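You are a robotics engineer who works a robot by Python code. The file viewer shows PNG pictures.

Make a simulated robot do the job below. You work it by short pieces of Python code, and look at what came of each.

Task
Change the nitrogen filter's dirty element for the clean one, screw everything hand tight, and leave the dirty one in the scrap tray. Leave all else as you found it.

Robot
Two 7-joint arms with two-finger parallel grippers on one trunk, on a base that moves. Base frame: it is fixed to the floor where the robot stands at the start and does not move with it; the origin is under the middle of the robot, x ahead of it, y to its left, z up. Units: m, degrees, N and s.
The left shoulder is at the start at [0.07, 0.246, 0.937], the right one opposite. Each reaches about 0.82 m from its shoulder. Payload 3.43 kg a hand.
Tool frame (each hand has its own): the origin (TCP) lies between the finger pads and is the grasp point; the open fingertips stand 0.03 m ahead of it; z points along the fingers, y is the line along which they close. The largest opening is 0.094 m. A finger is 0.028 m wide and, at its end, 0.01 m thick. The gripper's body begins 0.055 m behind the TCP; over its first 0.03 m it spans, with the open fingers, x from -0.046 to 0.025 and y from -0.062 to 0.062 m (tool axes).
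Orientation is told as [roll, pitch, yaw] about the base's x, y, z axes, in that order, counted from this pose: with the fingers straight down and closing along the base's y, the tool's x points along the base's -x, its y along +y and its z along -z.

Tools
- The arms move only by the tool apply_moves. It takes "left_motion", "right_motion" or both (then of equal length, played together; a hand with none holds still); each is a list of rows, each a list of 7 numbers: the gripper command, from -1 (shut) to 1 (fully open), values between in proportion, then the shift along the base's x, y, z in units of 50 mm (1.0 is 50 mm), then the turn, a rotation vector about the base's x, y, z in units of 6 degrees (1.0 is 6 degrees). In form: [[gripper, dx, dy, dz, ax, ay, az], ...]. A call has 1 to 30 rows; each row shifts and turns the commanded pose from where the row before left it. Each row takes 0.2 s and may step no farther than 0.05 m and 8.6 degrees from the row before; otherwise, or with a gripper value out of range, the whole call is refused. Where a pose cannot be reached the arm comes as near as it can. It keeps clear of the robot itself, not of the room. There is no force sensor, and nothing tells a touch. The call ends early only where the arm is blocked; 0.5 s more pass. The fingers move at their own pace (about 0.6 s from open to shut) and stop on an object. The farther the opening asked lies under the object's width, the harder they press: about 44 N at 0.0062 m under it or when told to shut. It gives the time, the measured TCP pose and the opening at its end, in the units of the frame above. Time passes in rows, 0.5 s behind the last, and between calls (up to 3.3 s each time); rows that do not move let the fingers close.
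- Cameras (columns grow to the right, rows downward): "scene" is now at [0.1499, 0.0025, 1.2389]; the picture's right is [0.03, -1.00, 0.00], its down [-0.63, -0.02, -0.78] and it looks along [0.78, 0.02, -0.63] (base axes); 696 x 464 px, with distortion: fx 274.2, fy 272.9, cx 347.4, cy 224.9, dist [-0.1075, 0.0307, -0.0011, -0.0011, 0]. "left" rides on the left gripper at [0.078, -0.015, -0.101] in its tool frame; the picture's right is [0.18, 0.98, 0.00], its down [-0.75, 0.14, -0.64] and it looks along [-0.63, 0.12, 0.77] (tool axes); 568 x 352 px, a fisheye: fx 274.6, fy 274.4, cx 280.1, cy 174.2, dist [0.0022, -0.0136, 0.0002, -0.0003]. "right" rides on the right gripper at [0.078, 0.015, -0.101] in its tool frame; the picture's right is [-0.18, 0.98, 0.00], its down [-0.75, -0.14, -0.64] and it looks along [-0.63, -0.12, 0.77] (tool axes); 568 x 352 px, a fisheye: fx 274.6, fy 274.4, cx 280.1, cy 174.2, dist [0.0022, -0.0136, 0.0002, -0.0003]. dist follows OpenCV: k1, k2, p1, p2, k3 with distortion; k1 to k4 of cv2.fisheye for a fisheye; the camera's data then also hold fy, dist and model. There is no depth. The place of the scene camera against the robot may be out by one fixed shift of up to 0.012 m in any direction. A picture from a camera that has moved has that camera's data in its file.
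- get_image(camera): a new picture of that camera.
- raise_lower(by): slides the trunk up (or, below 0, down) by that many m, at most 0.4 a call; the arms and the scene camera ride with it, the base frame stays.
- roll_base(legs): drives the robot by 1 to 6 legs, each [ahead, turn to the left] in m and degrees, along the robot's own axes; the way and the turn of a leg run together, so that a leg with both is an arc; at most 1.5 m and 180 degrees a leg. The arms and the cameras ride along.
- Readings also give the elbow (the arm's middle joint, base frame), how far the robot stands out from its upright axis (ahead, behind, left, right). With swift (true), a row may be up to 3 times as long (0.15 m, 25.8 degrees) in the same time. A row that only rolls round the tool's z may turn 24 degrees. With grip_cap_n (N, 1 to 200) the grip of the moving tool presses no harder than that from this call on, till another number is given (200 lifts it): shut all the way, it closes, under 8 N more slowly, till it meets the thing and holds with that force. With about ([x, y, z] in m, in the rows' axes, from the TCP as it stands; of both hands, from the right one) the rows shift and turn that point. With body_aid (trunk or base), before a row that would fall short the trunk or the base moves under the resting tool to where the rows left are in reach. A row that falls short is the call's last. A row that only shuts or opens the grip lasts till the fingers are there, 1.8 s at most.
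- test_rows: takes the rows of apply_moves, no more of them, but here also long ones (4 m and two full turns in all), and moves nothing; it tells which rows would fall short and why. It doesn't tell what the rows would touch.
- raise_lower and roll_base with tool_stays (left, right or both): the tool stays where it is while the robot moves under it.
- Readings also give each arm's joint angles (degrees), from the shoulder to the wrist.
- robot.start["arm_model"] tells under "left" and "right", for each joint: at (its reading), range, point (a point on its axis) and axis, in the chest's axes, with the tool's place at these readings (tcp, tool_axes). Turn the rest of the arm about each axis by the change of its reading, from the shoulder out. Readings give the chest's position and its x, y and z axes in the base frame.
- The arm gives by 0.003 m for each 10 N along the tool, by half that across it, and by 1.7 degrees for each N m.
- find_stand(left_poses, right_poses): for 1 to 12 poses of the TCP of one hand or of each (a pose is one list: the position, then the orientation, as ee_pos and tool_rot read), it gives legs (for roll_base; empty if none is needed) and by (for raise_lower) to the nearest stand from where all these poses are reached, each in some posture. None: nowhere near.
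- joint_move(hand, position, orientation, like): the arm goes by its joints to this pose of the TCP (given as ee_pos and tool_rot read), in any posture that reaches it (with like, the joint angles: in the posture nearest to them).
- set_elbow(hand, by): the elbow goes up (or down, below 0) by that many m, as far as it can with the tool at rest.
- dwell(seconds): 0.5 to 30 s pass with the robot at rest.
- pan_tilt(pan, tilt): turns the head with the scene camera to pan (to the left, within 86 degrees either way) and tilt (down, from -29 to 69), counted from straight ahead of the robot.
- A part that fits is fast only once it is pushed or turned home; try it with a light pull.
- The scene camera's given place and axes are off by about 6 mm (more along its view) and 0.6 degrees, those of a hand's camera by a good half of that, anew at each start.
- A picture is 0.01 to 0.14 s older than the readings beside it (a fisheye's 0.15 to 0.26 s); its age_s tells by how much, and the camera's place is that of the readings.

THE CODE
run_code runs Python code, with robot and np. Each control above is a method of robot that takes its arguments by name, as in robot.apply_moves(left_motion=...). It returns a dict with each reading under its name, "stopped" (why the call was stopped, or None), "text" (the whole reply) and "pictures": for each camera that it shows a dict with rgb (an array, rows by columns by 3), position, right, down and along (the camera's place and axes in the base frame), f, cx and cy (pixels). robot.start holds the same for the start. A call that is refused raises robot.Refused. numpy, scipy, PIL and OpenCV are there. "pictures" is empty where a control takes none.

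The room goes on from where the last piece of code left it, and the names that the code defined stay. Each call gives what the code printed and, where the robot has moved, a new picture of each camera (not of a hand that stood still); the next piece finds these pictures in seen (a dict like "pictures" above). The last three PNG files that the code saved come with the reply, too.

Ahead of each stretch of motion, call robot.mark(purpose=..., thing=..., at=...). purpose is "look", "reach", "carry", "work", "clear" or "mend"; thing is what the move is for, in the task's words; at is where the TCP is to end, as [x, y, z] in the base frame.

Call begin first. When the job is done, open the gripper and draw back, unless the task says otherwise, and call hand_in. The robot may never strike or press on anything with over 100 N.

Request:
begin()

```text
The code runs in /workdir/runs/start0.
t: 0.0
left_ee_pos: [0.527, 0.1952, 1.0317]
left_tool_rot: [0.0, 0.1, 0.1]
left_finger_gap: 0.0939
left_joint angles: [160.2, 0.7, 9.9, 72.0, 30.3, -107.5, 43.5]
left_elbow: [0.1938, 0.243, 1.1993]
right_ee_pos: [0.3955, -0.1509, 1.0617]
right_tool_rot: [0.0, -0.1, -0.2]
right_finger_gap: 0.0941
right_joint angles: [152.2, 37.3, 67.2, 96.0, 91.5, 130.5, -172.5]
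right_elbow: [0.1973, -0.4018, 1.152]
trunk travel left (down, up): [-0.517, 0.323]
robot x, y, heading: [-0.0008, -0.0003, -0.1]
stands out: [0.587, 0.272, 0.309, 0.477]
chest position: [0.0001, 0.0004, 0.9386]
chest axes: [[1.0, 0.0, -0.0001], [0.0, 1.0, 0.0], [0.0001, 0.0, 1.0]]
head pan, tilt: [1.5, 38.7]
at 0 s; pictures: scene, right, left
```

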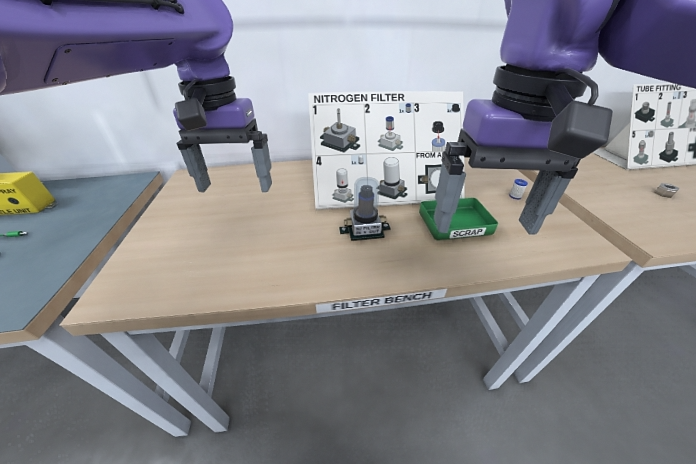

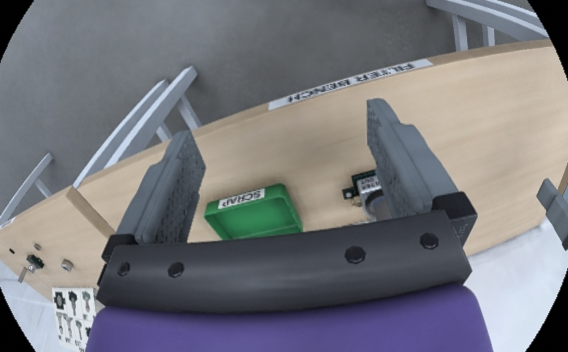

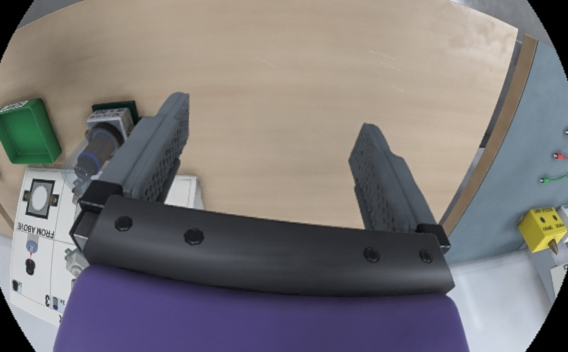

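```python
from PIL import Image
import cv2, json
print(robot.start.keys())
P=robot.start['pictures']
for k,v in P.items():
    print(k,{a:b for a,b in v.items() if a!='rgb'})
print(robot.start['arm_model'])
def crop(p,box,s,name):
    im=Image.fromarray(p['rgb'] if isinstance(p,dict) else p).crop(box)
    im=im.resize((int(im.width*s),int(im.height*s)),Image.LANCZOS); im.save(name)
crop(P['scene'],(300,85,480,250),6,'a.png')
crop(P['scene'],(410,150,560,250),6,'b.png')
crop(P['left'],(0,80,160,330),4,'c.png')
```

```text
dict_keys(['stopped', 'text', 't', 'left_ee_pos', 'left_tool_rot', 'left_finger_gap', 'left_joint angles', 'left_elbow', 'right_ee_pos', 'right_tool_rot', 'right_finger_gap', 'right_joint angles', 'right_elbow', 'trunk travel left (down, up)', 'robot x, y, heading', 'stands out', 'chest position', 'chest axes', 'head pan, tilt', 'pictures', 'arm_model'])
scene {'position': array([0.1499, 0.0025, 1.2389]), 'right': array([ 0.0259, -0.9997,  0.    ]), 'down': array([-0.6251, -0.0162, -0.7803]), 'along': array([ 0.7801,  0.0203, -0.6253]), 'f': 274.2, 'cx': 347.4, 'cy': 224.9, 'fy': 272.9, 'dist': array([-0.1075,  0.0307, -0.0011, -0.0011,  0.    ]), 'model': 'radial', 'age_s': 0.088}
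right {'position': array([ 0.3174, -0.135 ,  1.1606]), 'right': array([1.859e-01, 9.826e-01, 8.000e-04]), 'down': array([ 0.7525, -0.1429,  0.643 ]), 'along': array([ 0.6319, -0.1189, -0.7659]), 'f': 274.6, 'cx': 280.1, 'cy': 174.2, 'fy': 274.4, 'dist': array([ 0.0022, -0.0136,  0.0002, -0.0003]), 'model': 'fisheye', 'age_s': 0.224}
left {'position': array([0.4491, 0.1808, 1.1304]), 'right': array([-0.1842,  0.9829,  0.0011]), 'down': array([0.7541, 0.1406, 0.6416]), 'along': array([ 0.6304,  0.1191, -0.767 ]), 'f': 274.6, 'cx': 280.1, 'cy': 174.2, 'fy': 274.4, 'dist': array([ 0.0022, -0.0136,  0.0002, -0.0003]), 'model': 'fisheye', 'age_s': 0.209}
{'left': {'at': [160.25, 0.73, 9.9, 72.03, 30.29, -107.51, 43.5], 'range': [[-66.0, 170.0], [-23.0, 147.0], [-147.0, 147.0], [2.0, 144.0], [-164.0, 164.0], [-164.0, 164.0], [-172.0, 172.0]], 'point': [[0.0699, 0.1771, 0.0001], [0.0699, 0.2463, 0.0001], [0.0992, 0.2474, 0.0818], [0.1952, 0.2449, 0.2628], [0.3019, 0.2297, 0.2897], [0.5263, 0.1934, 0.2843], [0.5263, 0.1934, 0.2293]], 'axis': [[0.0, -1.0, 0.0], [-0.9412, 0.0, 0.3378], [-0.3378, -0.0127, -0.9411], [0.1576, 0.985, -0.0699], [-0.9869, 0.1596, 0.0242], [-0.5962, -0.6282, 0.4999], [-0.0004, 0.0, 1.0]], 'slides': [False, False, False, False, False, False, False], 'tcp': [0.5264, 0.1934, 0.0942], 'tool_axes': [[-1.0, -0.0001, -0.0004], [-0.0001, 1.0, 0.0], [0.0004, 0.0, -1.0]]}, 'right': {'at': [152.15, 37.34, 67.22, 95.99, 91.54, 130.47, -172.46], 'range': [[-66.0, 170.0], [-23.0, 147.0], [-147.0, 147.0], [2.0, 144.0], [-164.0, 164.0], [-164.0, 164.0], [-172.0, 172.0]], 'point': [[0.0699, -0.177, 0.0001], [0.0699, -0.2462, 0.0001], [0.1021, -0.2989, 0.0612], [0.1953, -0.4001, 0.2129], [0.2682, -0.331, 0.2602], [0.3959, -0.1508, 0.3145], [0.396, -0.1507, 0.2595]], 'axis':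 [[0.0, -1.0, 0.0], [0.8843, 0.0, -0.467], [0.3712, -0.6066, 0.703], [-0.7056, 0.3078, 0.6382], [0.5615, 0.7923, 0.2387], [-0.1097, 0.8595, -0.4993], [0.0021, 0.0013, -1.0]], 'slides': [False, False, False, False, False, False, False], 'tcp': [0.3963, -0.1505, 0.1245], 'tool_axes': [[-1.0, 0.0034, -0.0021], [0.0034, 1.0, 0.0013], [0.0021, 0.0013, -1.0]]}}
at 0 s; pictures: a.png, b.png, c.png
```

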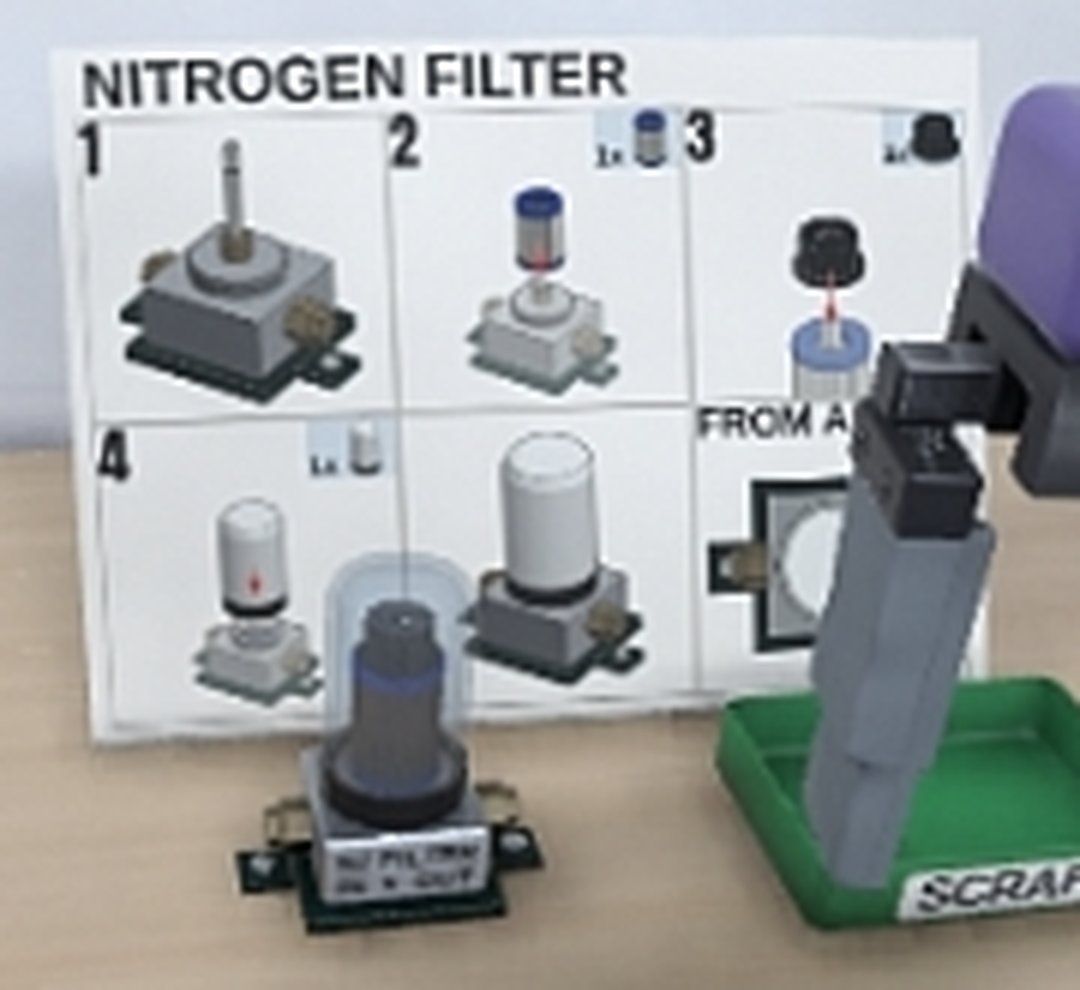

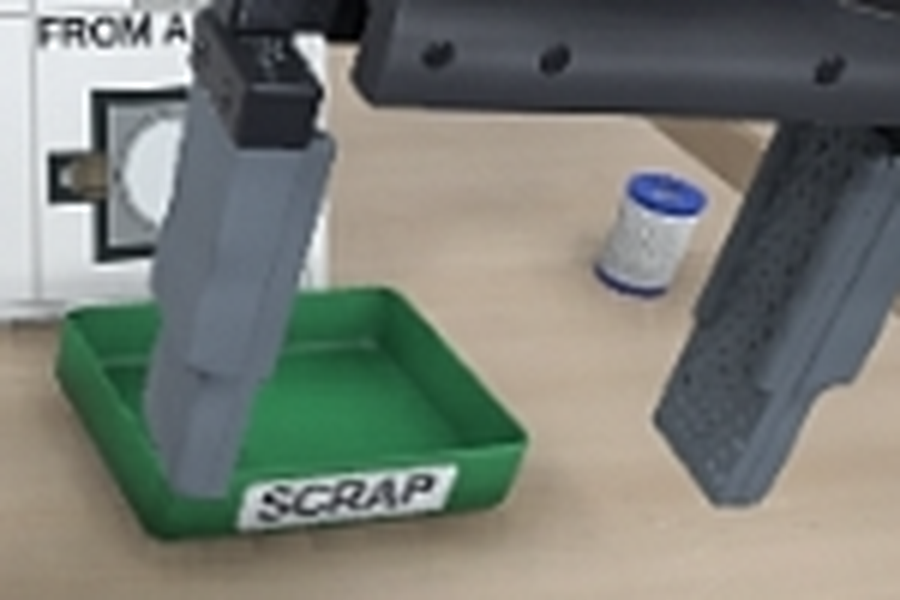

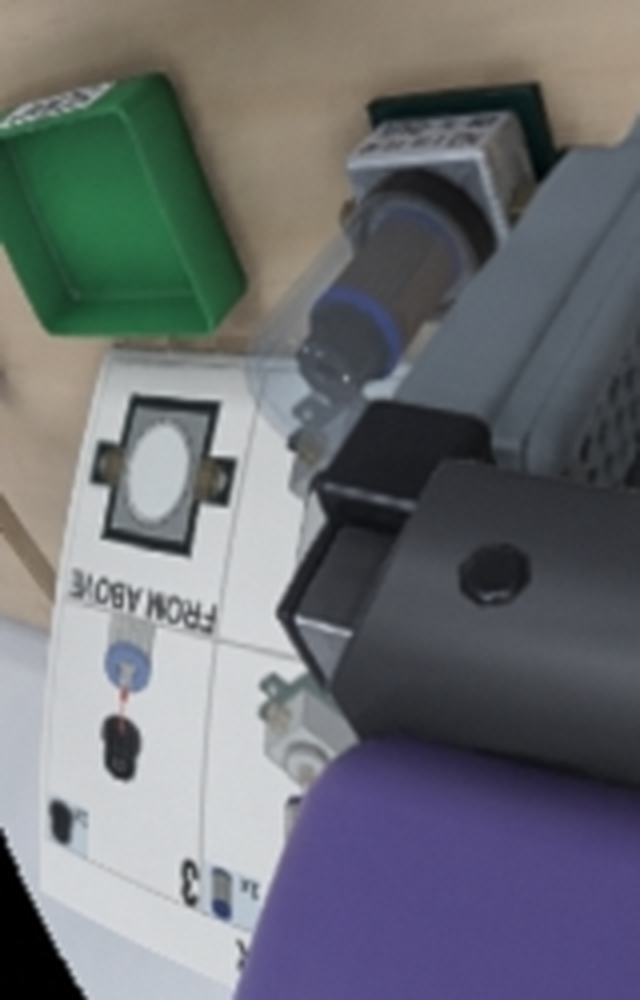

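```python
def ray(p,u,v):
    K=np.array([[p['f'],0,p['cx']],[0,p['fy'],p['cy']],[0,0,1.]])
    pt=np.array([[[u,v]]],float)
    if p['model']=='fisheye': n=cv2.fisheye.undistortPoints(pt,K,np.array(p['dist'],float))[0,0]
    else: n=cv2.undistortPointsIter(pt,K,np.array(p['dist'],float),None,None,(3,100,1e-10))[0,0]
    d=n[0]*np.array(p['right'])+n[1]*np.array(p['down'])+np.array(p['along'])
    return np.array(p['position'],float),d/np.linalg.norm(d)
def proj(p,X):
    X=np.atleast_2d(np.array(X,float))-np.array(p['position'])
    c=np.stack([X@np.array(p['right']),X@np.array(p['down']),X@np.array(p['along'])],1)
    K=np.array([[p['f'],0,p['cx']],[0,p['fy'],p['cy']],[0,0,1.]])
    if p['model']=='fisheye':
        r=np.hypot(c[:,0],c[:,1]); th=np.arctan2(r,c[:,2]); k=p['dist']
        td=th*(1+k[0]*th**2+k[1]*th**4+k[2]*th**6+k[3]*th**8)
        s=td/np.maximum(r,1e-12)
        return np.stack([p['f']*c[:,0]*s+p['cx'],p['fy']*c[:,1]*s+p['cy']],1)
    return cv2.projectPoints(c[:,None,:],np.zeros(3),np.zeros(3),K,np.array(p['dist'],float))[0][:,0]
def onz(p,u,v,z):
    o,d=ray(p,u,v); return o+d*(z-o[2])/d[2]
def tri(*obs):
    A=np.zeros((3,3));b=np.zeros(3);R=[]
    for p,u,v in obs:
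        o,d=ray(p,u,v);M=np.eye(3)-np.outer(d,d);A+=M;b+=M@o;R.append((o,M))
    X=np.linalg.solve(A,b)
    return X.round(4),[round(float(np.linalg.norm(M@(X-o))),4) for o,M in R]
from PIL import ImageDraw
def zoom(p,box,s,name,pts=None,step=10,lines=None,gain=1.0):
    a=p['rgb'] if isinstance(p,dict) else p
    if gain!=1.0: a=(255*(a/255.)**(1/gain)).astype(np.uint8)
    im=Image.fromarray(a).crop(box)
    im=im.resize((int(im.width*s),int(im.height*s)),Image.BICUBIC)
    d=ImageDraw.Draw(im)
    f=lambda u,v:((u-box[0]+.5)*s,(v-box[1]+.5)*s)
    for u in range((box[0]//step+1)*step,box[2],step):
        x=f(u,0)[0]; d.line([(x,0),(x,8)],fill=(255,0,0)); d.text((x+2,8),str(u),fill=(255,0,0))
    for v in range((box[1]//step+1)*step,box[3],step):
        y=f(0,v)[1]; d.line([(0,y),(8,y)],fill=(255,0,0)); d.text((9,y-4),str(v),fill=(255,0,0))
    if pts is not None:
        for u,v in pts:
            x,y=f(u,v); d.ellipse([x-2,y-2,x+2,y+2],fill=(255,255,0))
    if lines is not None:
        for L in lines:
            d.line([f(u,v) for u,v in L],fill=(255,255,0),width=1)
    im.save(name); return im
S0=P
zoom(P['scene'],(330,170,400,245),13,'a.png')
zoom(P['left'],(50,90,150,200),9,'b.png')
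zoom(P['right'],(195,160,400,245),6,'c.png')
```

```text
at 0 s; pictures: a.png, b.png, c.png
```

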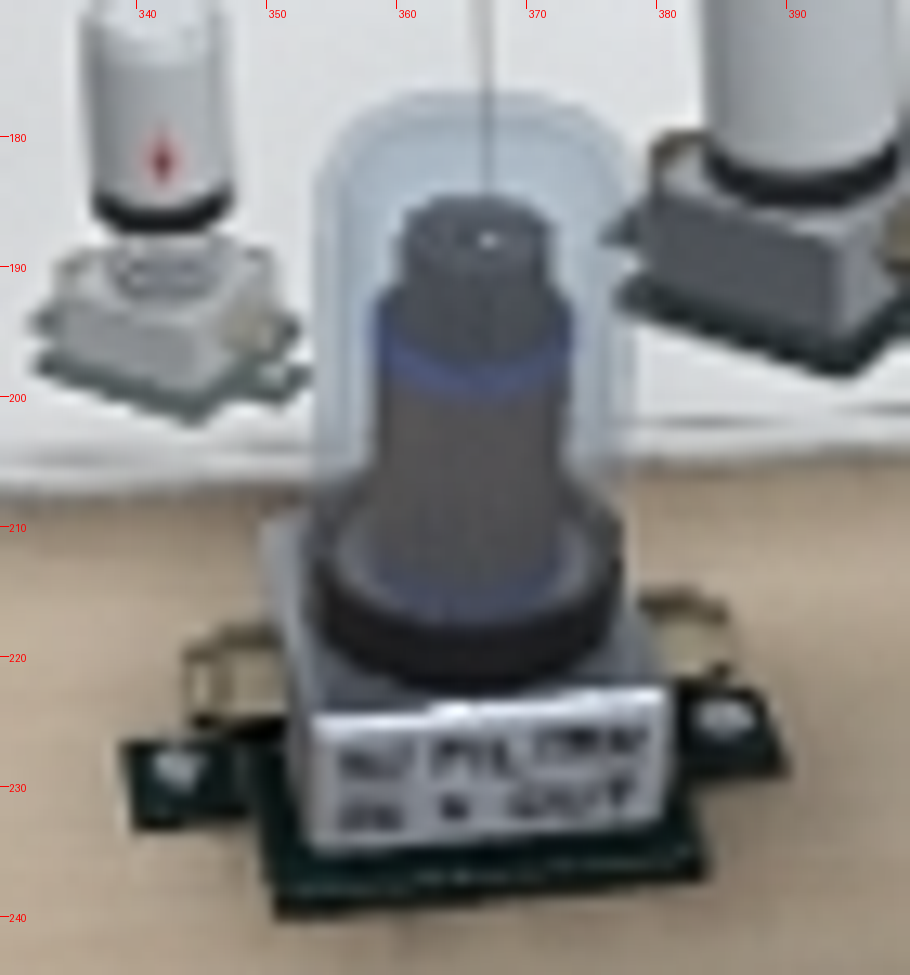

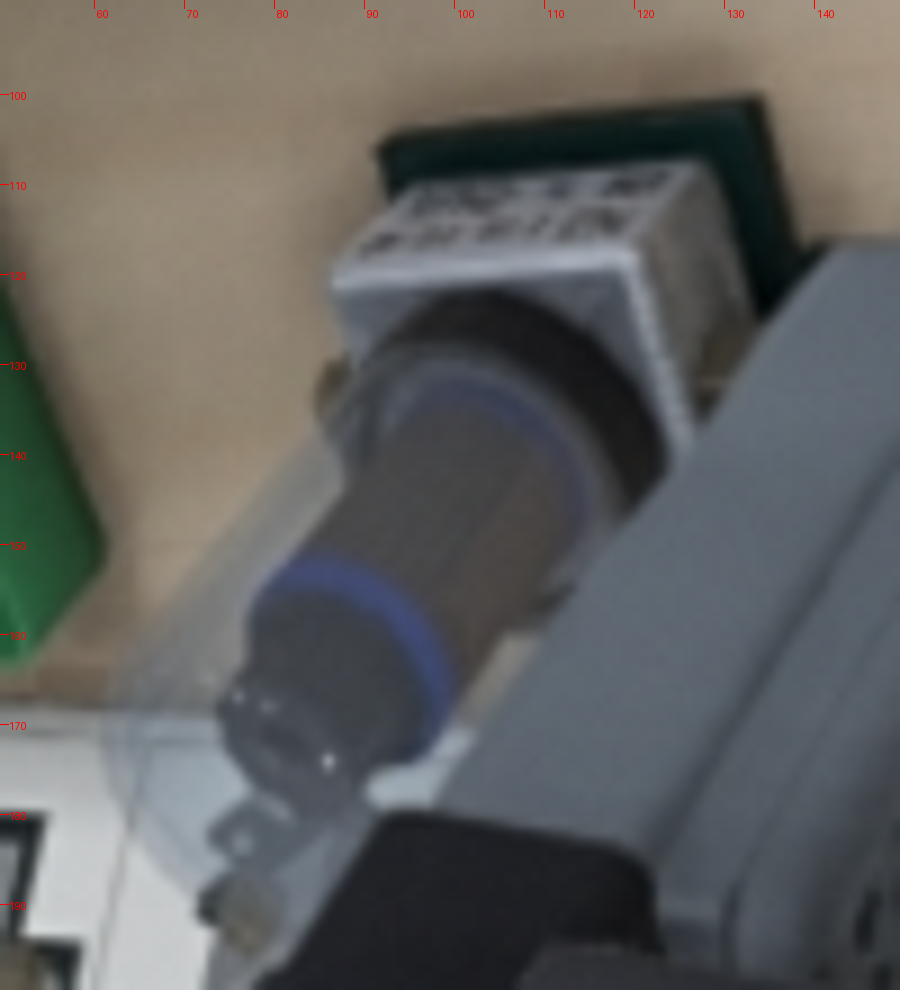

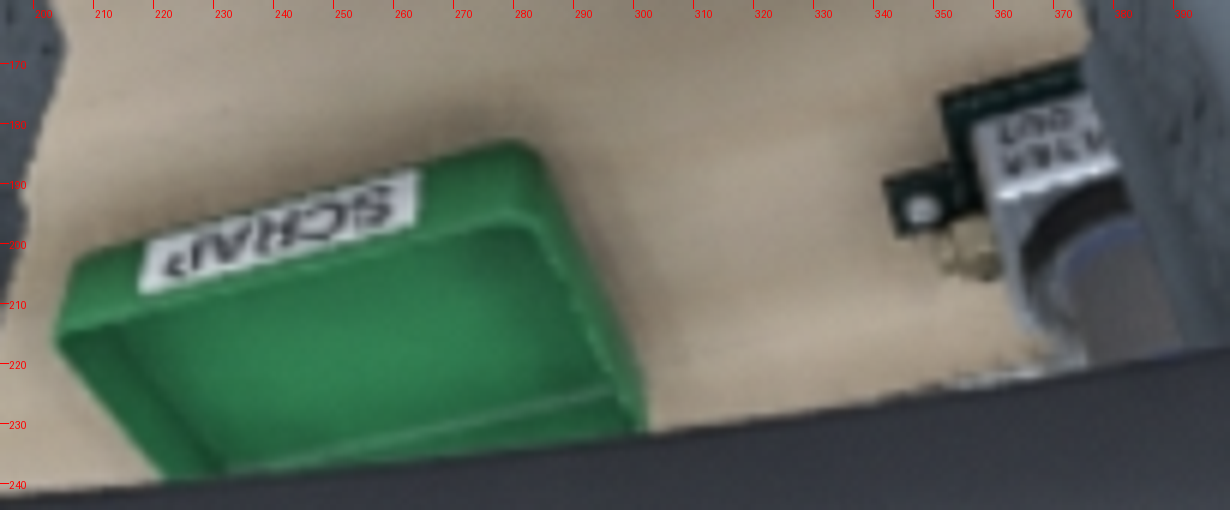

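```python
s,l,r=P['scene'],P['left'],P['right']
print('plate FR',tri((s,383.8,237.3),(l,92,104.5),(r,351,175)))
print('plate FR lr',tri((l,92,104.5),(r,351,175)))
print('plate FL',tri((s,350.7,240.3),(l,134.3,100.2)))
print('blk FLt',tri((s,353.7,224.8),(l,119.3,118.2)))
print('blk FRt',tri((s,381,222.6),(l,86.6,121),(r,360.5,193)))
print('blk FRt lr',tri((l,86.6,121),(r,360.5,193)))
print('nut top',tri((s,366,187.6),(l,81.5,173)))
print('screw R',tri((s,385,224.8),(r,348,194)))
zoom(s,(405,165,545,250),8,'a.png')
zoom(l,(0,85,80,200),8,'b.png')
zoom(s,(40,150,660,350),2,'c.png',step=50)
```

```text
plate FR (array([ 0.6323, -0.0699,  0.8115]), [0.004, 0.0024, 0.0021])
plate FR lr (array([ 0.6324, -0.0703,  0.8081]), [0.0003, 0.0003])
plate FL (array([0.6183, 0.0088, 0.8151]), [0.0028, 0.0028])
blk FLt (array([0.6269, 0.0028, 0.853 ]), [0.0037, 0.0037])
blk FRt (array([ 0.6421, -0.0607,  0.8462]), [0.0052, 0.0047, 0.0013])
blk FRt lr (array([ 0.6422, -0.0607,  0.8424]), [0.002, 0.002])
nut top (array([ 0.6633, -0.0229,  0.927 ]), [0.0046, 0.0046])
screw R (array([ 0.6698, -0.0769,  0.8203]), [0.0034, 0.0034])
at 0 s; pictures: a.png, b.png, c.png
```

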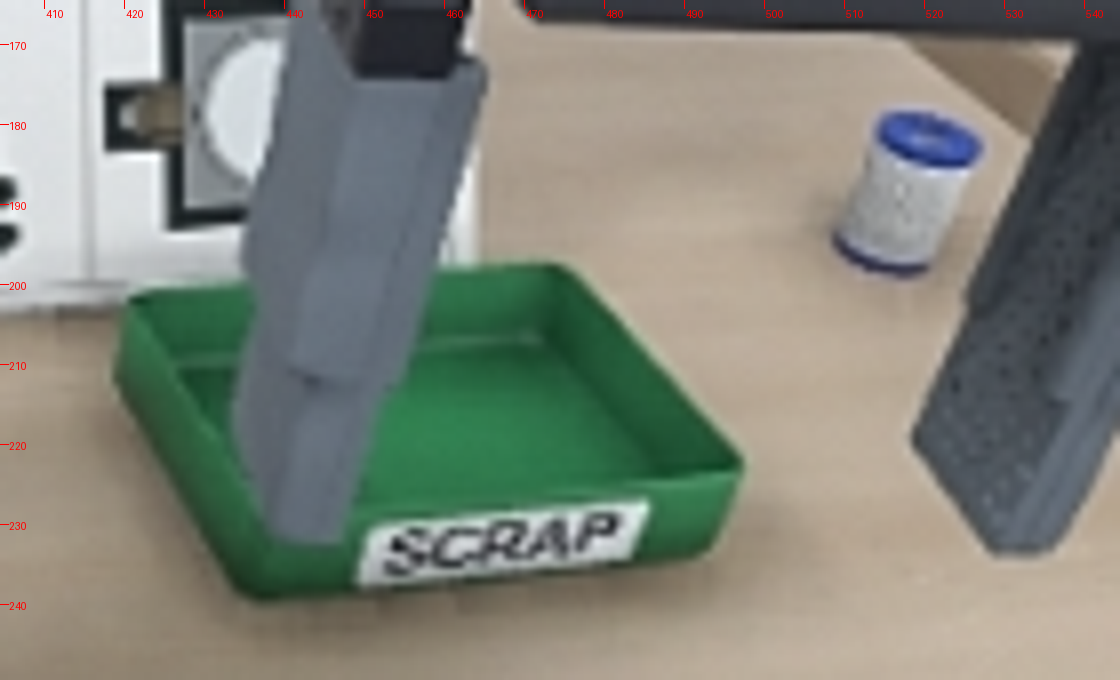

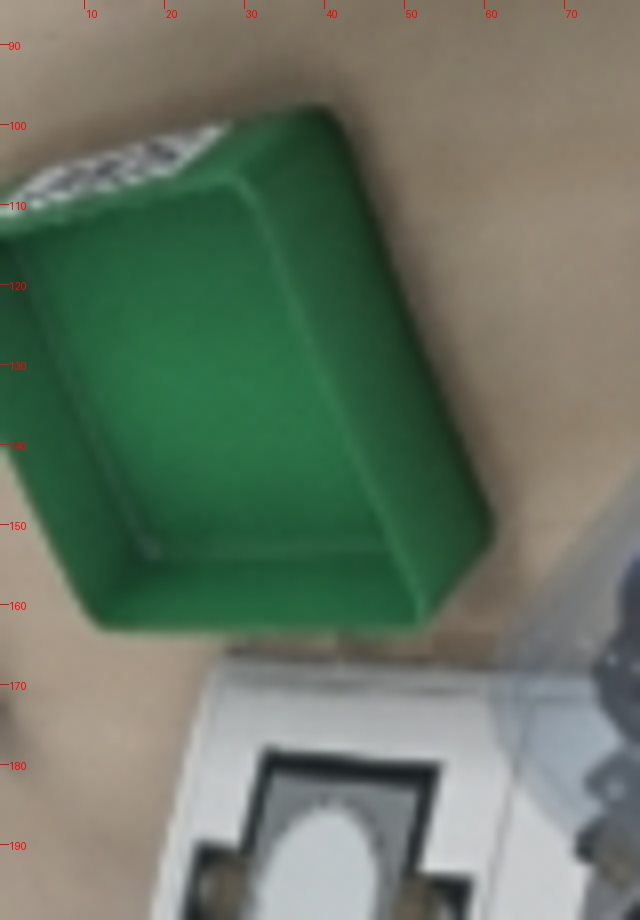

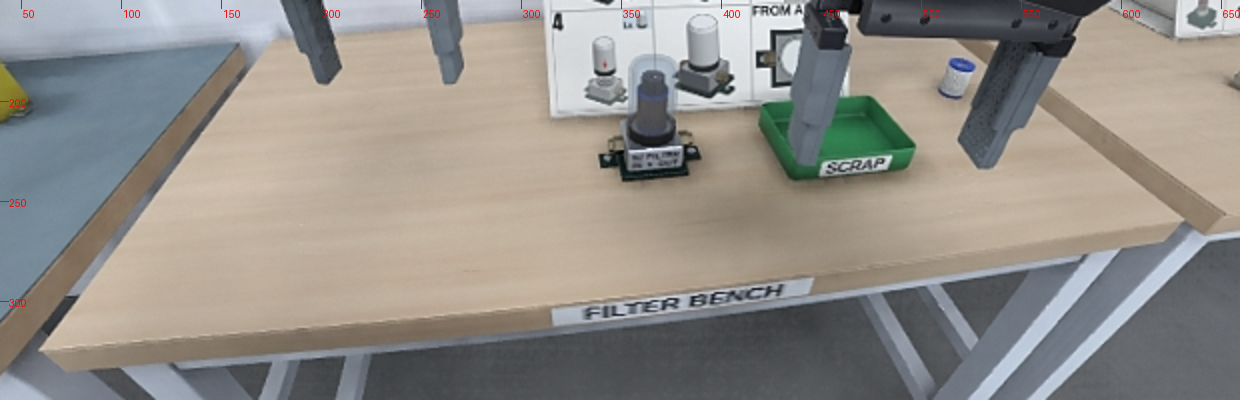

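```python
ZT=0.81
for n,(u,v) in dict(clean_bot=(514.7,195),trayFL=(435,239.5),trayFR=(492.5,233.5),trayBL=(418.7,212),cardL=(315,208.5),cardR=(464,202),benchFL=(60,325),benchFR=(632,261),benchBL=(177,169)).items():
    print(n,onz(s,u,v,ZT).round(3))
print('label', tri((s,449,237.8),(r,263.5,187.3),(l,28,99.6)))
print('label', tri((s,485.5,227),(r,217.5,208)))
print('trayBRtop', tri((s,475,197.5),(l,11,163)))
print('trayBLtop', tri((s,420,202),(l,53,163)))
print('cardR', tri((s,464,202),(l,26,167)))
for z in (0.85,0.855,0.86): print(onz(s,520.5,181.7,z))
# card top
for x in (0.78,0.8,0.82,0.85,0.88):
    o,d=ray(s,385,92); print(x,o+d*(x-o[0])/d[0])
print('card top R', tri((s,462.5,91.5),(l,10,303)))
print(proj(l,[0.77,-0.46,0.83]),proj(r,[0.77,-0.46,0.83]))
```

```text
clean_bot [ 0.843 -0.488  0.81 ]
trayFL [ 0.635 -0.193  0.81 ]
trayFR [ 0.66  -0.344  0.81 ]
trayBL [ 0.745 -0.173  0.81 ]
cardL [0.754 0.106 0.81 ]
cardR [ 0.799 -0.314  0.81 ]
benchFL [0.376 0.533 0.81 ]
benchFR [ 0.566 -0.65   0.81 ]
benchBL [0.988 0.63  0.81 ]
label (array([ 0.6276, -0.2219,  0.8158]), [0.0049, 0.0017, 0.0035])
label (array([ 0.6106, -0.2903,  0.8684]), [0.0017, 0.0017])
trayBRtop (array([ 0.7635, -0.3236,  0.8424]), [0.0052, 0.0052])
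trayBLtop (array([ 0.7355, -0.168 ,  0.8447]), [0.0037, 0.0037])
cardR (array([ 0.7954, -0.3127,  0.8099]), [0.0019, 0.0019])
[ 0.85525913 -0.4972603   0.85      ]
[ 0.84619049 -0.490835    0.855     ]
[ 0.83712184 -0.48440969  0.86      ]
0.78 [ 0.78       -0.06225683  1.1035721 ]
0.8 [ 0.8        -0.06431228  1.09927665]
0.82 [ 0.82       -0.06636772  1.09498121]
0.85 [ 0.85       -0.06945089  1.08853805]
0.88 [ 0.88       -0.07253406  1.08209489]
card top R (array([ 0.9476, -0.2932,  1.0702]), [0.0052, 0.0052])
[[-14.73396377 156.7427681 ]] [[176.55902417 250.85220177]]
at 0 s; pictures: none, as the robot has not moved
```

```python
from scipy.spatial.transform import Rotation as Ro
F=np.array([0.663,-0.023])
Lp=[[F[0],F[1],0.90,0,0,0],[F[0],F[1],1.05,0,0,0],[0.6,0.15,0.88,0,0,0]]
Rp=[[F[0],F[1],0.88,0,0,0],[F[0],F[1],0.98,0,0,0],[0.70,-0.26,0.85,0,0,0],[0.84,-0.487,0.84,0,0,0],[0.84,-0.487,0.95,0,0,0]]
print(robot.find_stand(left_poses=Lp,right_poses=Rp))
AM=robot.start['arm_model']
for h in AM:
    p=np.array(AM[h]['point']); print(h,np.linalg.norm(p[3]-p[1]),np.linalg.norm(p[5]-p[3]),np.linalg.norm(p[5]-p[1]))
def fk(h,q,all=False):
    m=AM[h]; T=np.eye(4); pts=[]
    for i in range(7):
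        a=np.array(m['axis'][i]);a/=np.linalg.norm(a);p=np.array(m['point'][i])
        pts.append(T[:3,:3]@p+T[:3,3])
        R=Ro.from_rotvec(a*np.radians(q[i]-m['at'][i])).as_matrix()
        M=np.eye(4);M[:3,:3]=R;M[:3,3]=p-R@p;T=T@M
    x=T[:3,:3]@np.array(m['tcp'])+T[:3,3]; R=T[:3,:3]@np.array(m['tool_axes']).T
    return (x,R,pts) if all else (x,R)
for h in AM:
    q=list(AM[h]['at'])
    for e in (2,20,40,60):
        q[3]=e; _,_,pts=fk(h,q,True); print(h,e,np.linalg.norm(pts[5]-pts[1]).round(3))
```

```text
{'stopped': None, 'text': 'legs: [[0.0, -26.6], [0.3354, 0.0], [0.0, 41.6]]\nby: 0.0', 'legs': [[0.0, -26.6], [0.3354, 0.0], [0.0, 41.6]], 'by': 0.0, 'pictures': {}}
left 0.29105556170600827 0.335770323286618 0.5402490259130506
right 0.2910226967093804 0.33572817873988475 0.4628439477836995
left 2 0.625
left 20 0.625
left 40 0.607
left 60 0.57
right 2 0.625
right 20 0.625
right 40 0.607
right 60 0.57
at 0 s; pictures: scene
```

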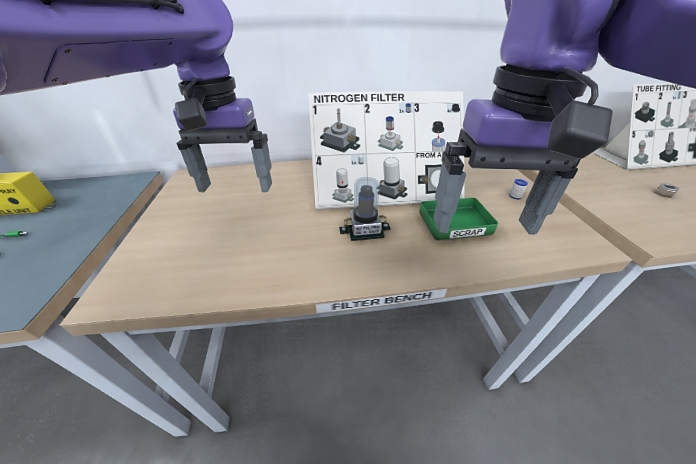

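```python
def show(o,keys=None):
    print('stopped:',o['stopped'])
    for k in keys or ['t','left_ee_pos','left_tool_rot','left_finger_gap','left_joint angles','right_ee_pos','right_tool_rot','right_finger_gap','right_joint angles','chest position','robot x, y, heading']:
        if k in o: print(' ',k,o[k])
robot.mark(purpose='reach',thing='nitrogen filter bowl',at=[0.527,0.195,1.032])
o=robot.roll_base(legs=[[0.24,0]],tool_stays='left')
print(o['text'])
```

```text
t: 5.5
left_ee_pos: [0.5298, 0.1917, 1.0314]
left_tool_rot: [-0.1, 0.1, -0.2]
left_finger_gap: 0.0939
left_joint angles: [170.7, 53.8, 59.6, 120.8, 12.6, -129.0, 107.1]
left_elbow: [0.3577, 0.4639, 1.1221]
right_ee_pos: [0.6377, -0.1516, 1.0625]
right_tool_rot: [0.1, -0.1, -0.5]
right_finger_gap: 0.0941
right_joint angles: [152.2, 37.3, 67.2, 95.8, 91.5, 130.6, -172.6]
right_elbow: [0.4371, -0.3995, 1.1505]
trunk travel left (down, up): [-0.517, 0.323]
robot x, y, heading: [0.2382, 0.0011, -0.2]
stands out: [0.451, 0.272, 0.539, 0.476]
chest position: [0.241, 0.0, 0.9374]
chest axes: [[1.0, -0.003, 0.0003], [0.003, 1.0, 0.0], [-0.0003, 0.0, 1.0]]
head pan, tilt: [1.5, 38.7]
at 6 s; pictures: scene, right
```

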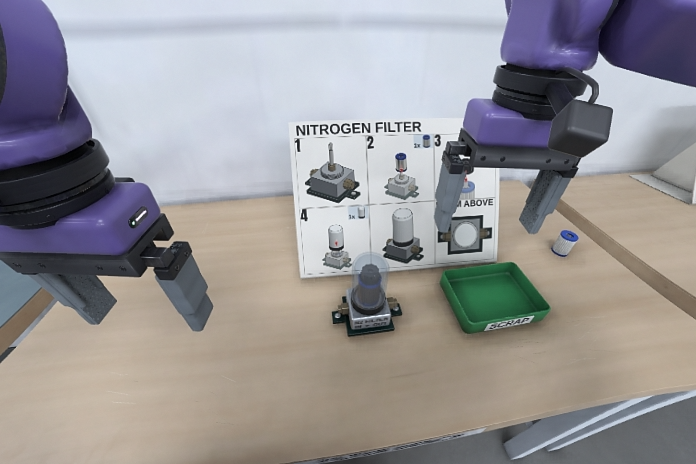

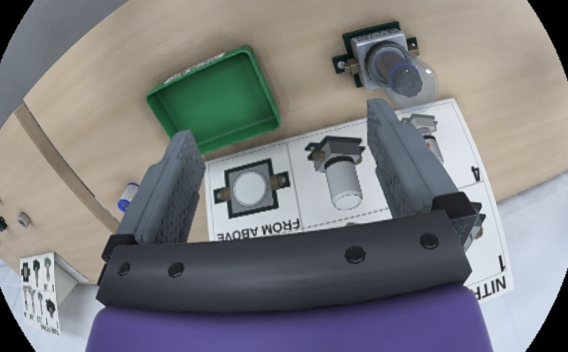

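```python
def pics(*cams):
    out={}
    for c in cams or ('scene','left','right'):
        out[c]=robot.get_image(camera=c)['pictures'][c]
    return out
S1=pics()
for k,v in S1.items(): print(k,v['position'],v['along'])
zoom(S1['scene'],(325,245,410,340),11,'a.png')
zoom(S1['right'],(325,10,450,120),9,'b.png')
zoom(S1['left'],(50,85,160,205),8,'c.png')
```

```text
scene [0.3915 0.0017 1.2382] [ 0.7804  0.0179 -0.625 ]
left [0.4513 0.1787 1.1325] [ 0.6325  0.1168 -0.7657]
right [ 0.5587 -0.1363  1.1618] [ 0.6321 -0.1211 -0.7654]
at 6 s; pictures: a.png, b.png, c.png
```

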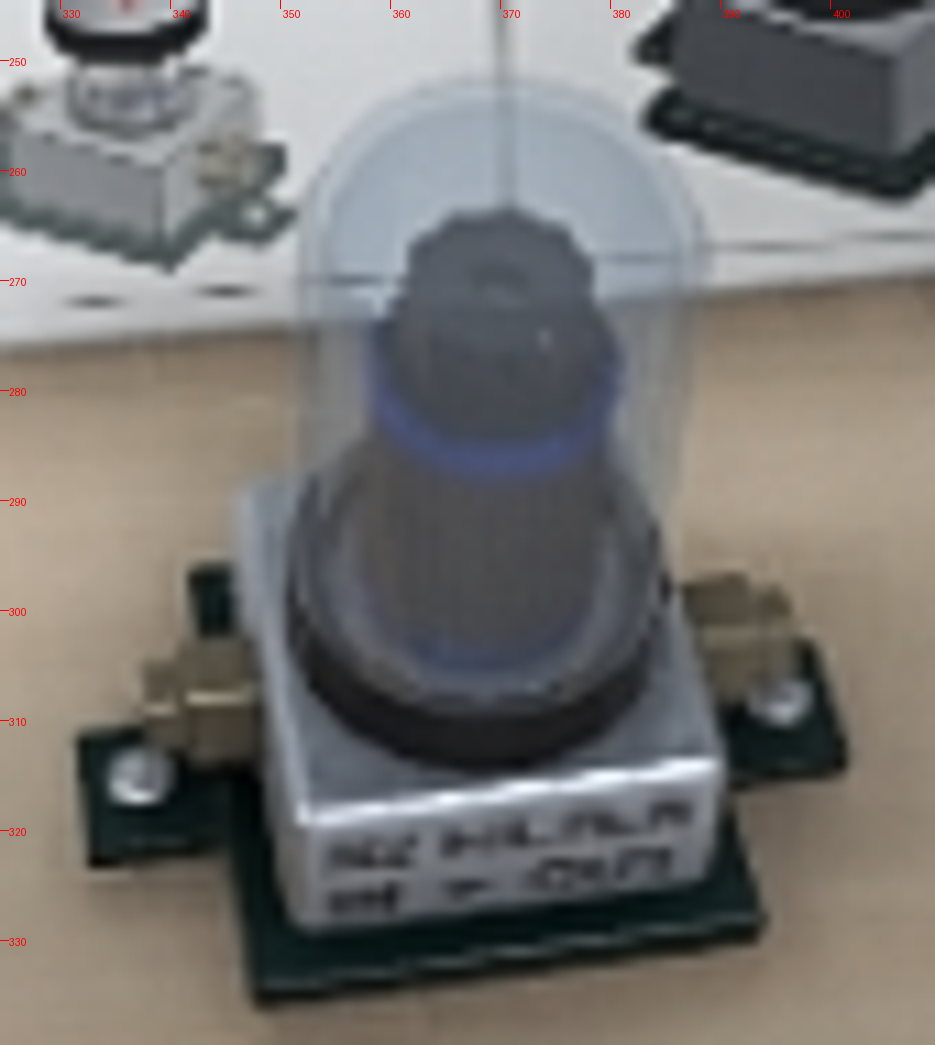

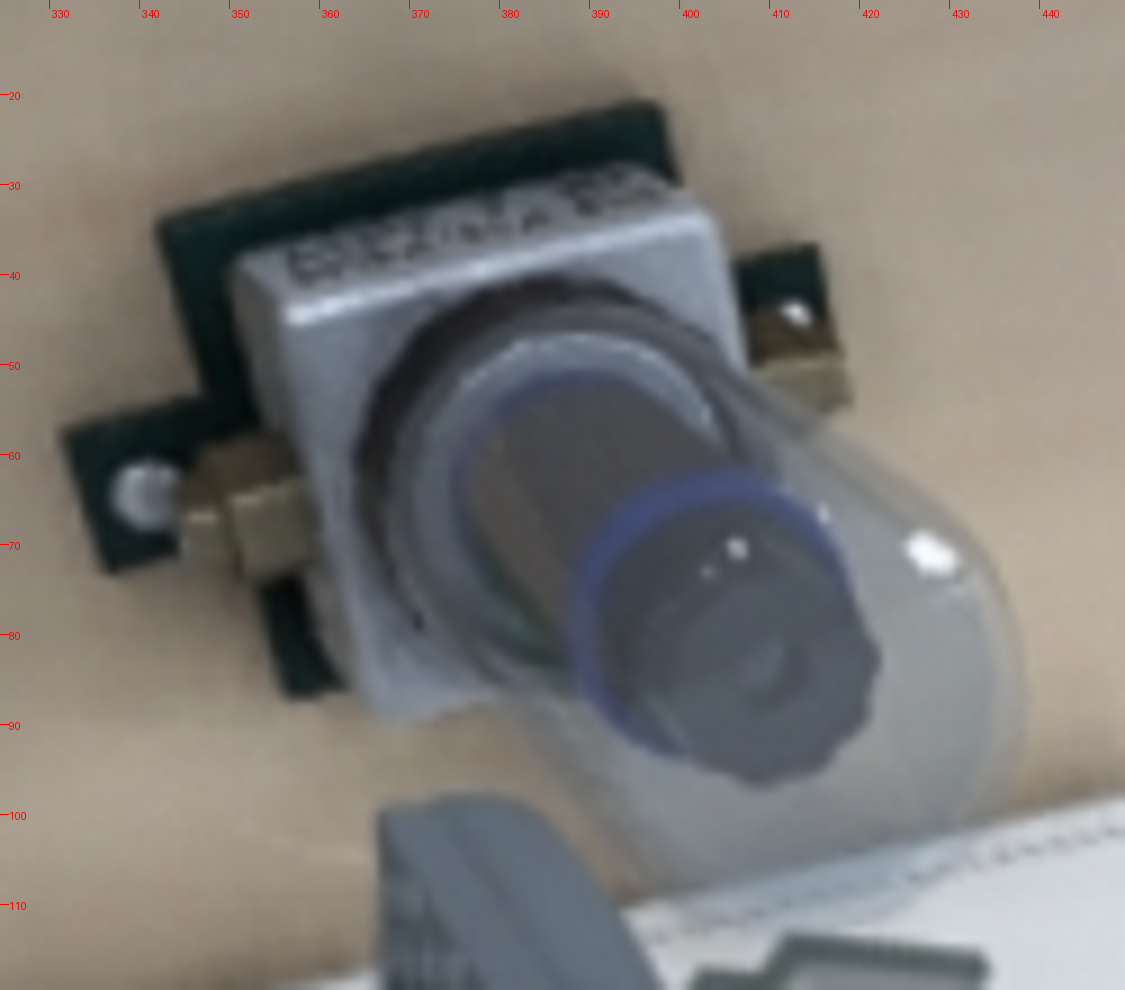

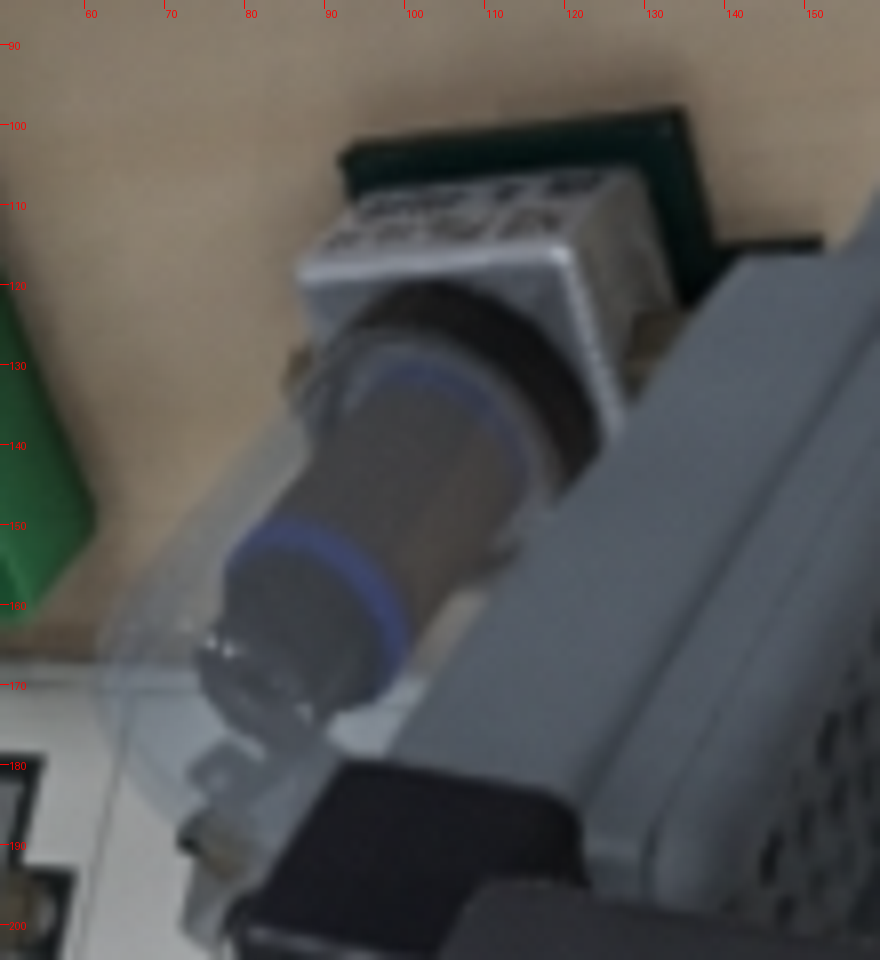

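```python
s1,l1,r1=S1['scene'],S1['left'],S1['right']
print('nut top lr',tri((l1,81.5,170.7),(r1,409.7,84)))
print('nut top slr',tri((s1,370,270),(l1,81.5,170.7),(r1,409.7,84)))
print('nut top ss',tri((s1,370,270),(s,366,187.6)))
print('blk FRt',tri((l1,87.3,118.7),(r1,357,44.5)))
print('blk FLt',tri((l1,119.7,116.2),(r1,403,33.5)))
print('plate FR',tri((l1,92.5,102.7),(r1,342.3,33.5)))
print('plate FL',tri((l1,135,97.7),(r1,397.5,20.5)))
def circ(c,rad,z,n=48): 
    a=np.linspace(0,2*np.pi,n); return np.stack([c[0]+rad*np.cos(a),c[1]+rad*np.sin(a),np.full(n,z)],1)
def model(c,items,p): return [proj(p,circ(c,r_,z_)) for r_,z_ in items]
c=[0.666,-0.0235]
items=[(0.0275,0.846),(0.0275,0.856),(0.017,0.858),(0.017,0.903),(0.012,0.922),(0.026,0.932)]
zoom(r1,(325,10,450,120),8,'b.png',lines=model(c,items,r1))
zoom(l1,(50,85,160,205),8,'c.png',lines=model(c,items,l1))
zoom(s1,(325,245,410,340),10,'a.png',lines=model(c,items,s1))
```

```text
nut top lr (array([ 0.6661, -0.0278,  0.921 ]), [0.0016, 0.0016])
nut top slr (array([ 0.6674, -0.0272,  0.9236]), [0.0053, 0.0043, 0.0011])
nut top ss (array([ 0.6706, -0.0254,  0.9278]), [0.0006, 0.0006])
blk FRt (array([ 0.6418, -0.0613,  0.8427]), [0.0023, 0.0023])
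blk FLt (array([ 0.6318, -0.0022,  0.8441]), [0.0021, 0.0021])
plate FR (array([ 0.6336, -0.0714,  0.81  ]), [0.0022, 0.0022])
plate FL (array([0.6214, 0.0056, 0.8085]), [0.0024, 0.0024])
at 6 s; pictures: b.png, c.png, a.png
```

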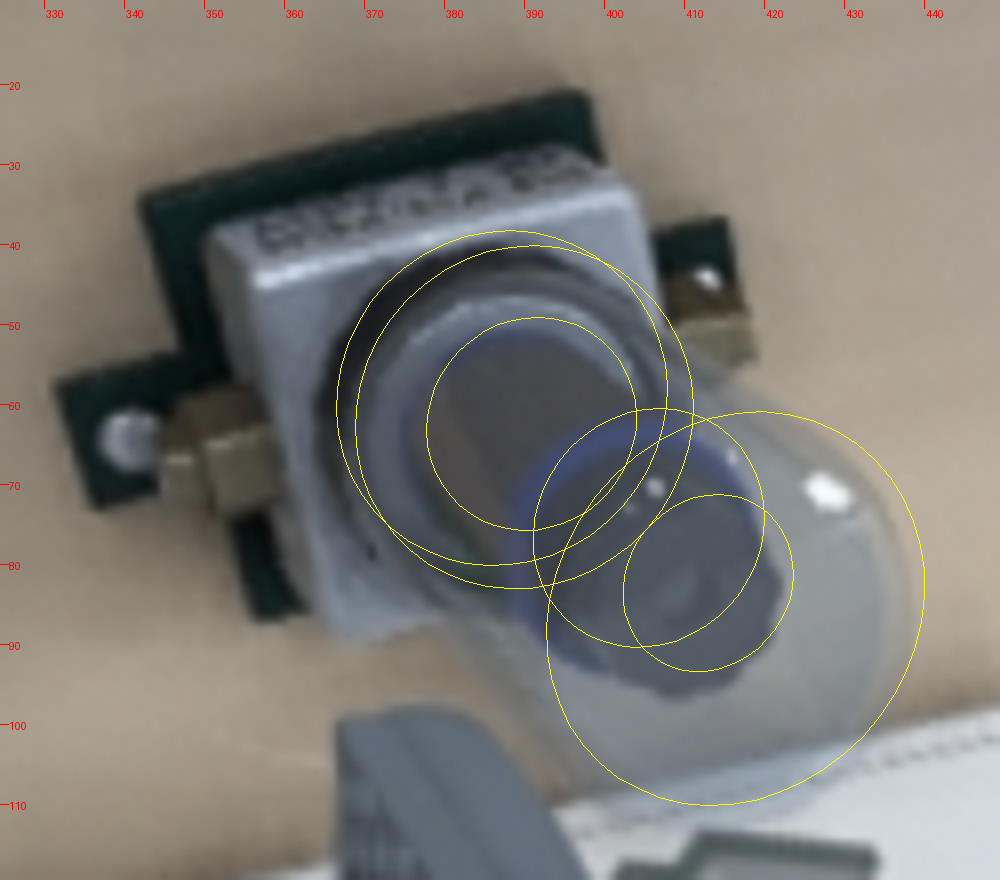

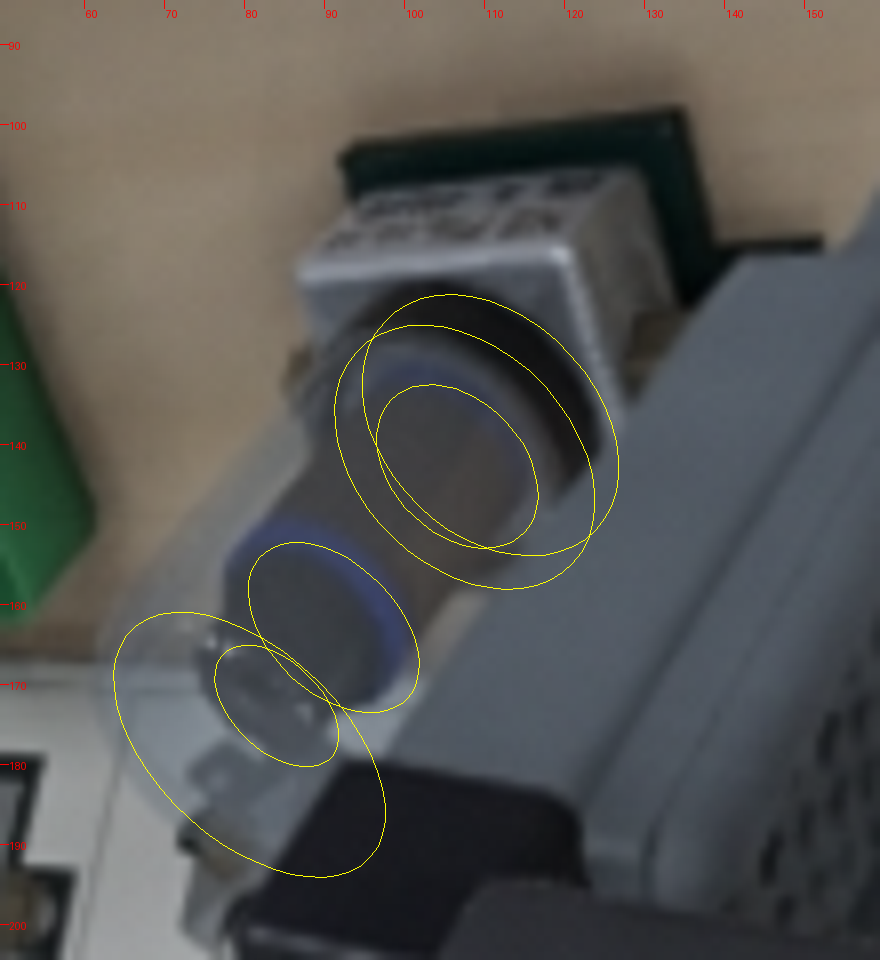

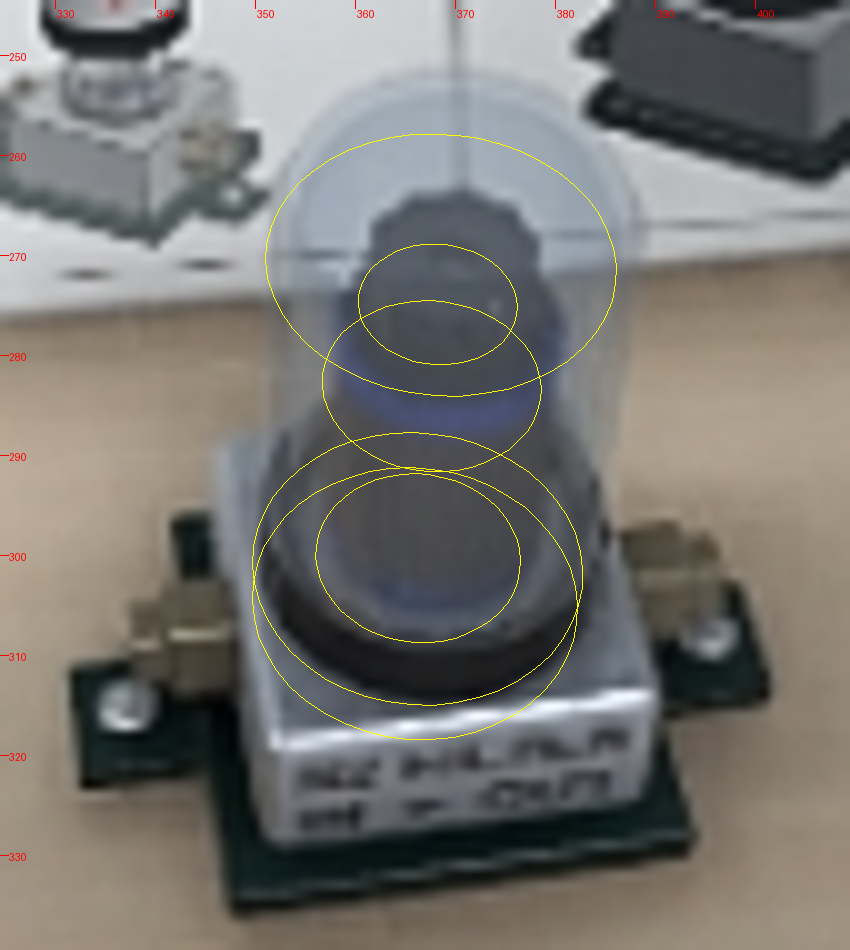

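```python
from scipy.spatial.transform import Slerp
R0=np.diag([-1.,1,-1])
def Rof(rpy): return Ro.from_euler('xyz',rpy,degrees=True).as_matrix()@R0
last=o
def ik_path(h,q,poses,chest=None):
    chest=np.array(last['chest position']) if chest is None else chest
    q=np.array(q,float); out=[]
    rng=np.array(AM[h]['range'])
    for X,R in poses:
        for it in range(30):
            x,Rr=fk(h,q); e=np.r_[X-chest-x,Ro.from_matrix(R@Rr.T).as_rotvec()*0.3]
            if np.linalg.norm(e)<1e-4: break
            J=np.zeros((6,7))
            for i in range(7):
                dq=q.copy();dq[i]+=0.01;x2,R2=fk(h,dq)
                J[:,i]=np.r_[x2-x,Ro.from_matrix(R2@Rr.T).as_rotvec()*0.3]/0.01
            q=q+np.clip(np.linalg.pinv(J)@e,-5,5)
        out.append(q.copy())
    return out
def line(a,b,ya,yb,n=10): return [(np.array(a)+(np.array(b)-a)*t,Rof([0,0,ya+(yb-ya)*t])) for t in np.linspace(0,1,n)]
F=np.array([0.666,-0.027])
print(ik_path('left',last['left_joint angles'],line(last['left_ee_pos'],[*F,0.99],0,0))[-1].round())
print(ik_path('left',last['left_joint angles'],line(last['left_ee_pos'],[*F,0.91],0,0))[-1].round())
for tgt,y in (([0.62,-0.26,1.03],-10),([0.62,-0.26,1.03],-20),([0.84,-0.49,0.84],-40),([*F,0.885],-40),([0.70,-0.26,0.85],-40)):
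    print(tgt,y,ik_path('right',last['right_joint angles'],line(last['right_ee_pos'],tgt,0,y))[-1].round())
for y in (-5,-10,-15,-20,-25):
    print(y,robot.test_rows(right_motion=[[1,(0.62-0.6377)/.05,(-0.26+0.1516)/.05,(1.03-1.0625)/.05,0,0,y/6]])['text'])
```

```text
[ 143.    9.   68.   82.   -3. -108.   97.]
[136.  11.  67.  92. -16. -96.  97.]
[0.62, -0.26, 1.03] -10 [ 161.   56.   56.  107.   81.  136. -175.]
[0.62, -0.26, 1.03] -20 [ 161.   56.   56.  107.   81.  136. -165.]
[0.84, -0.49, 0.84] -40 [ 119.   47.   48.   51.   83.  107. -178.]
[np.float64(0.666), np.float64(-0.027), 0.885] -40 [ 129.   23.   71.  102.   95.   98. -100.]
[0.7, -0.26, 0.85] -40 [ 135.   58.   55.  111.   79.  105. -128.]
-5 right hand would fall short: row 1 (row 1: joint 7 at its end (1 is at the shoulder); short by 0.076 m and 3.0 degrees; another posture of the arm reaches the last pose; with body_aid the robot looks for a place from which the rows are in reach)
-10 every row is in reach
-15 every row is in reach
-20 every row is in reach
-25 every row is in reach
at 6 s; pictures: scene
```

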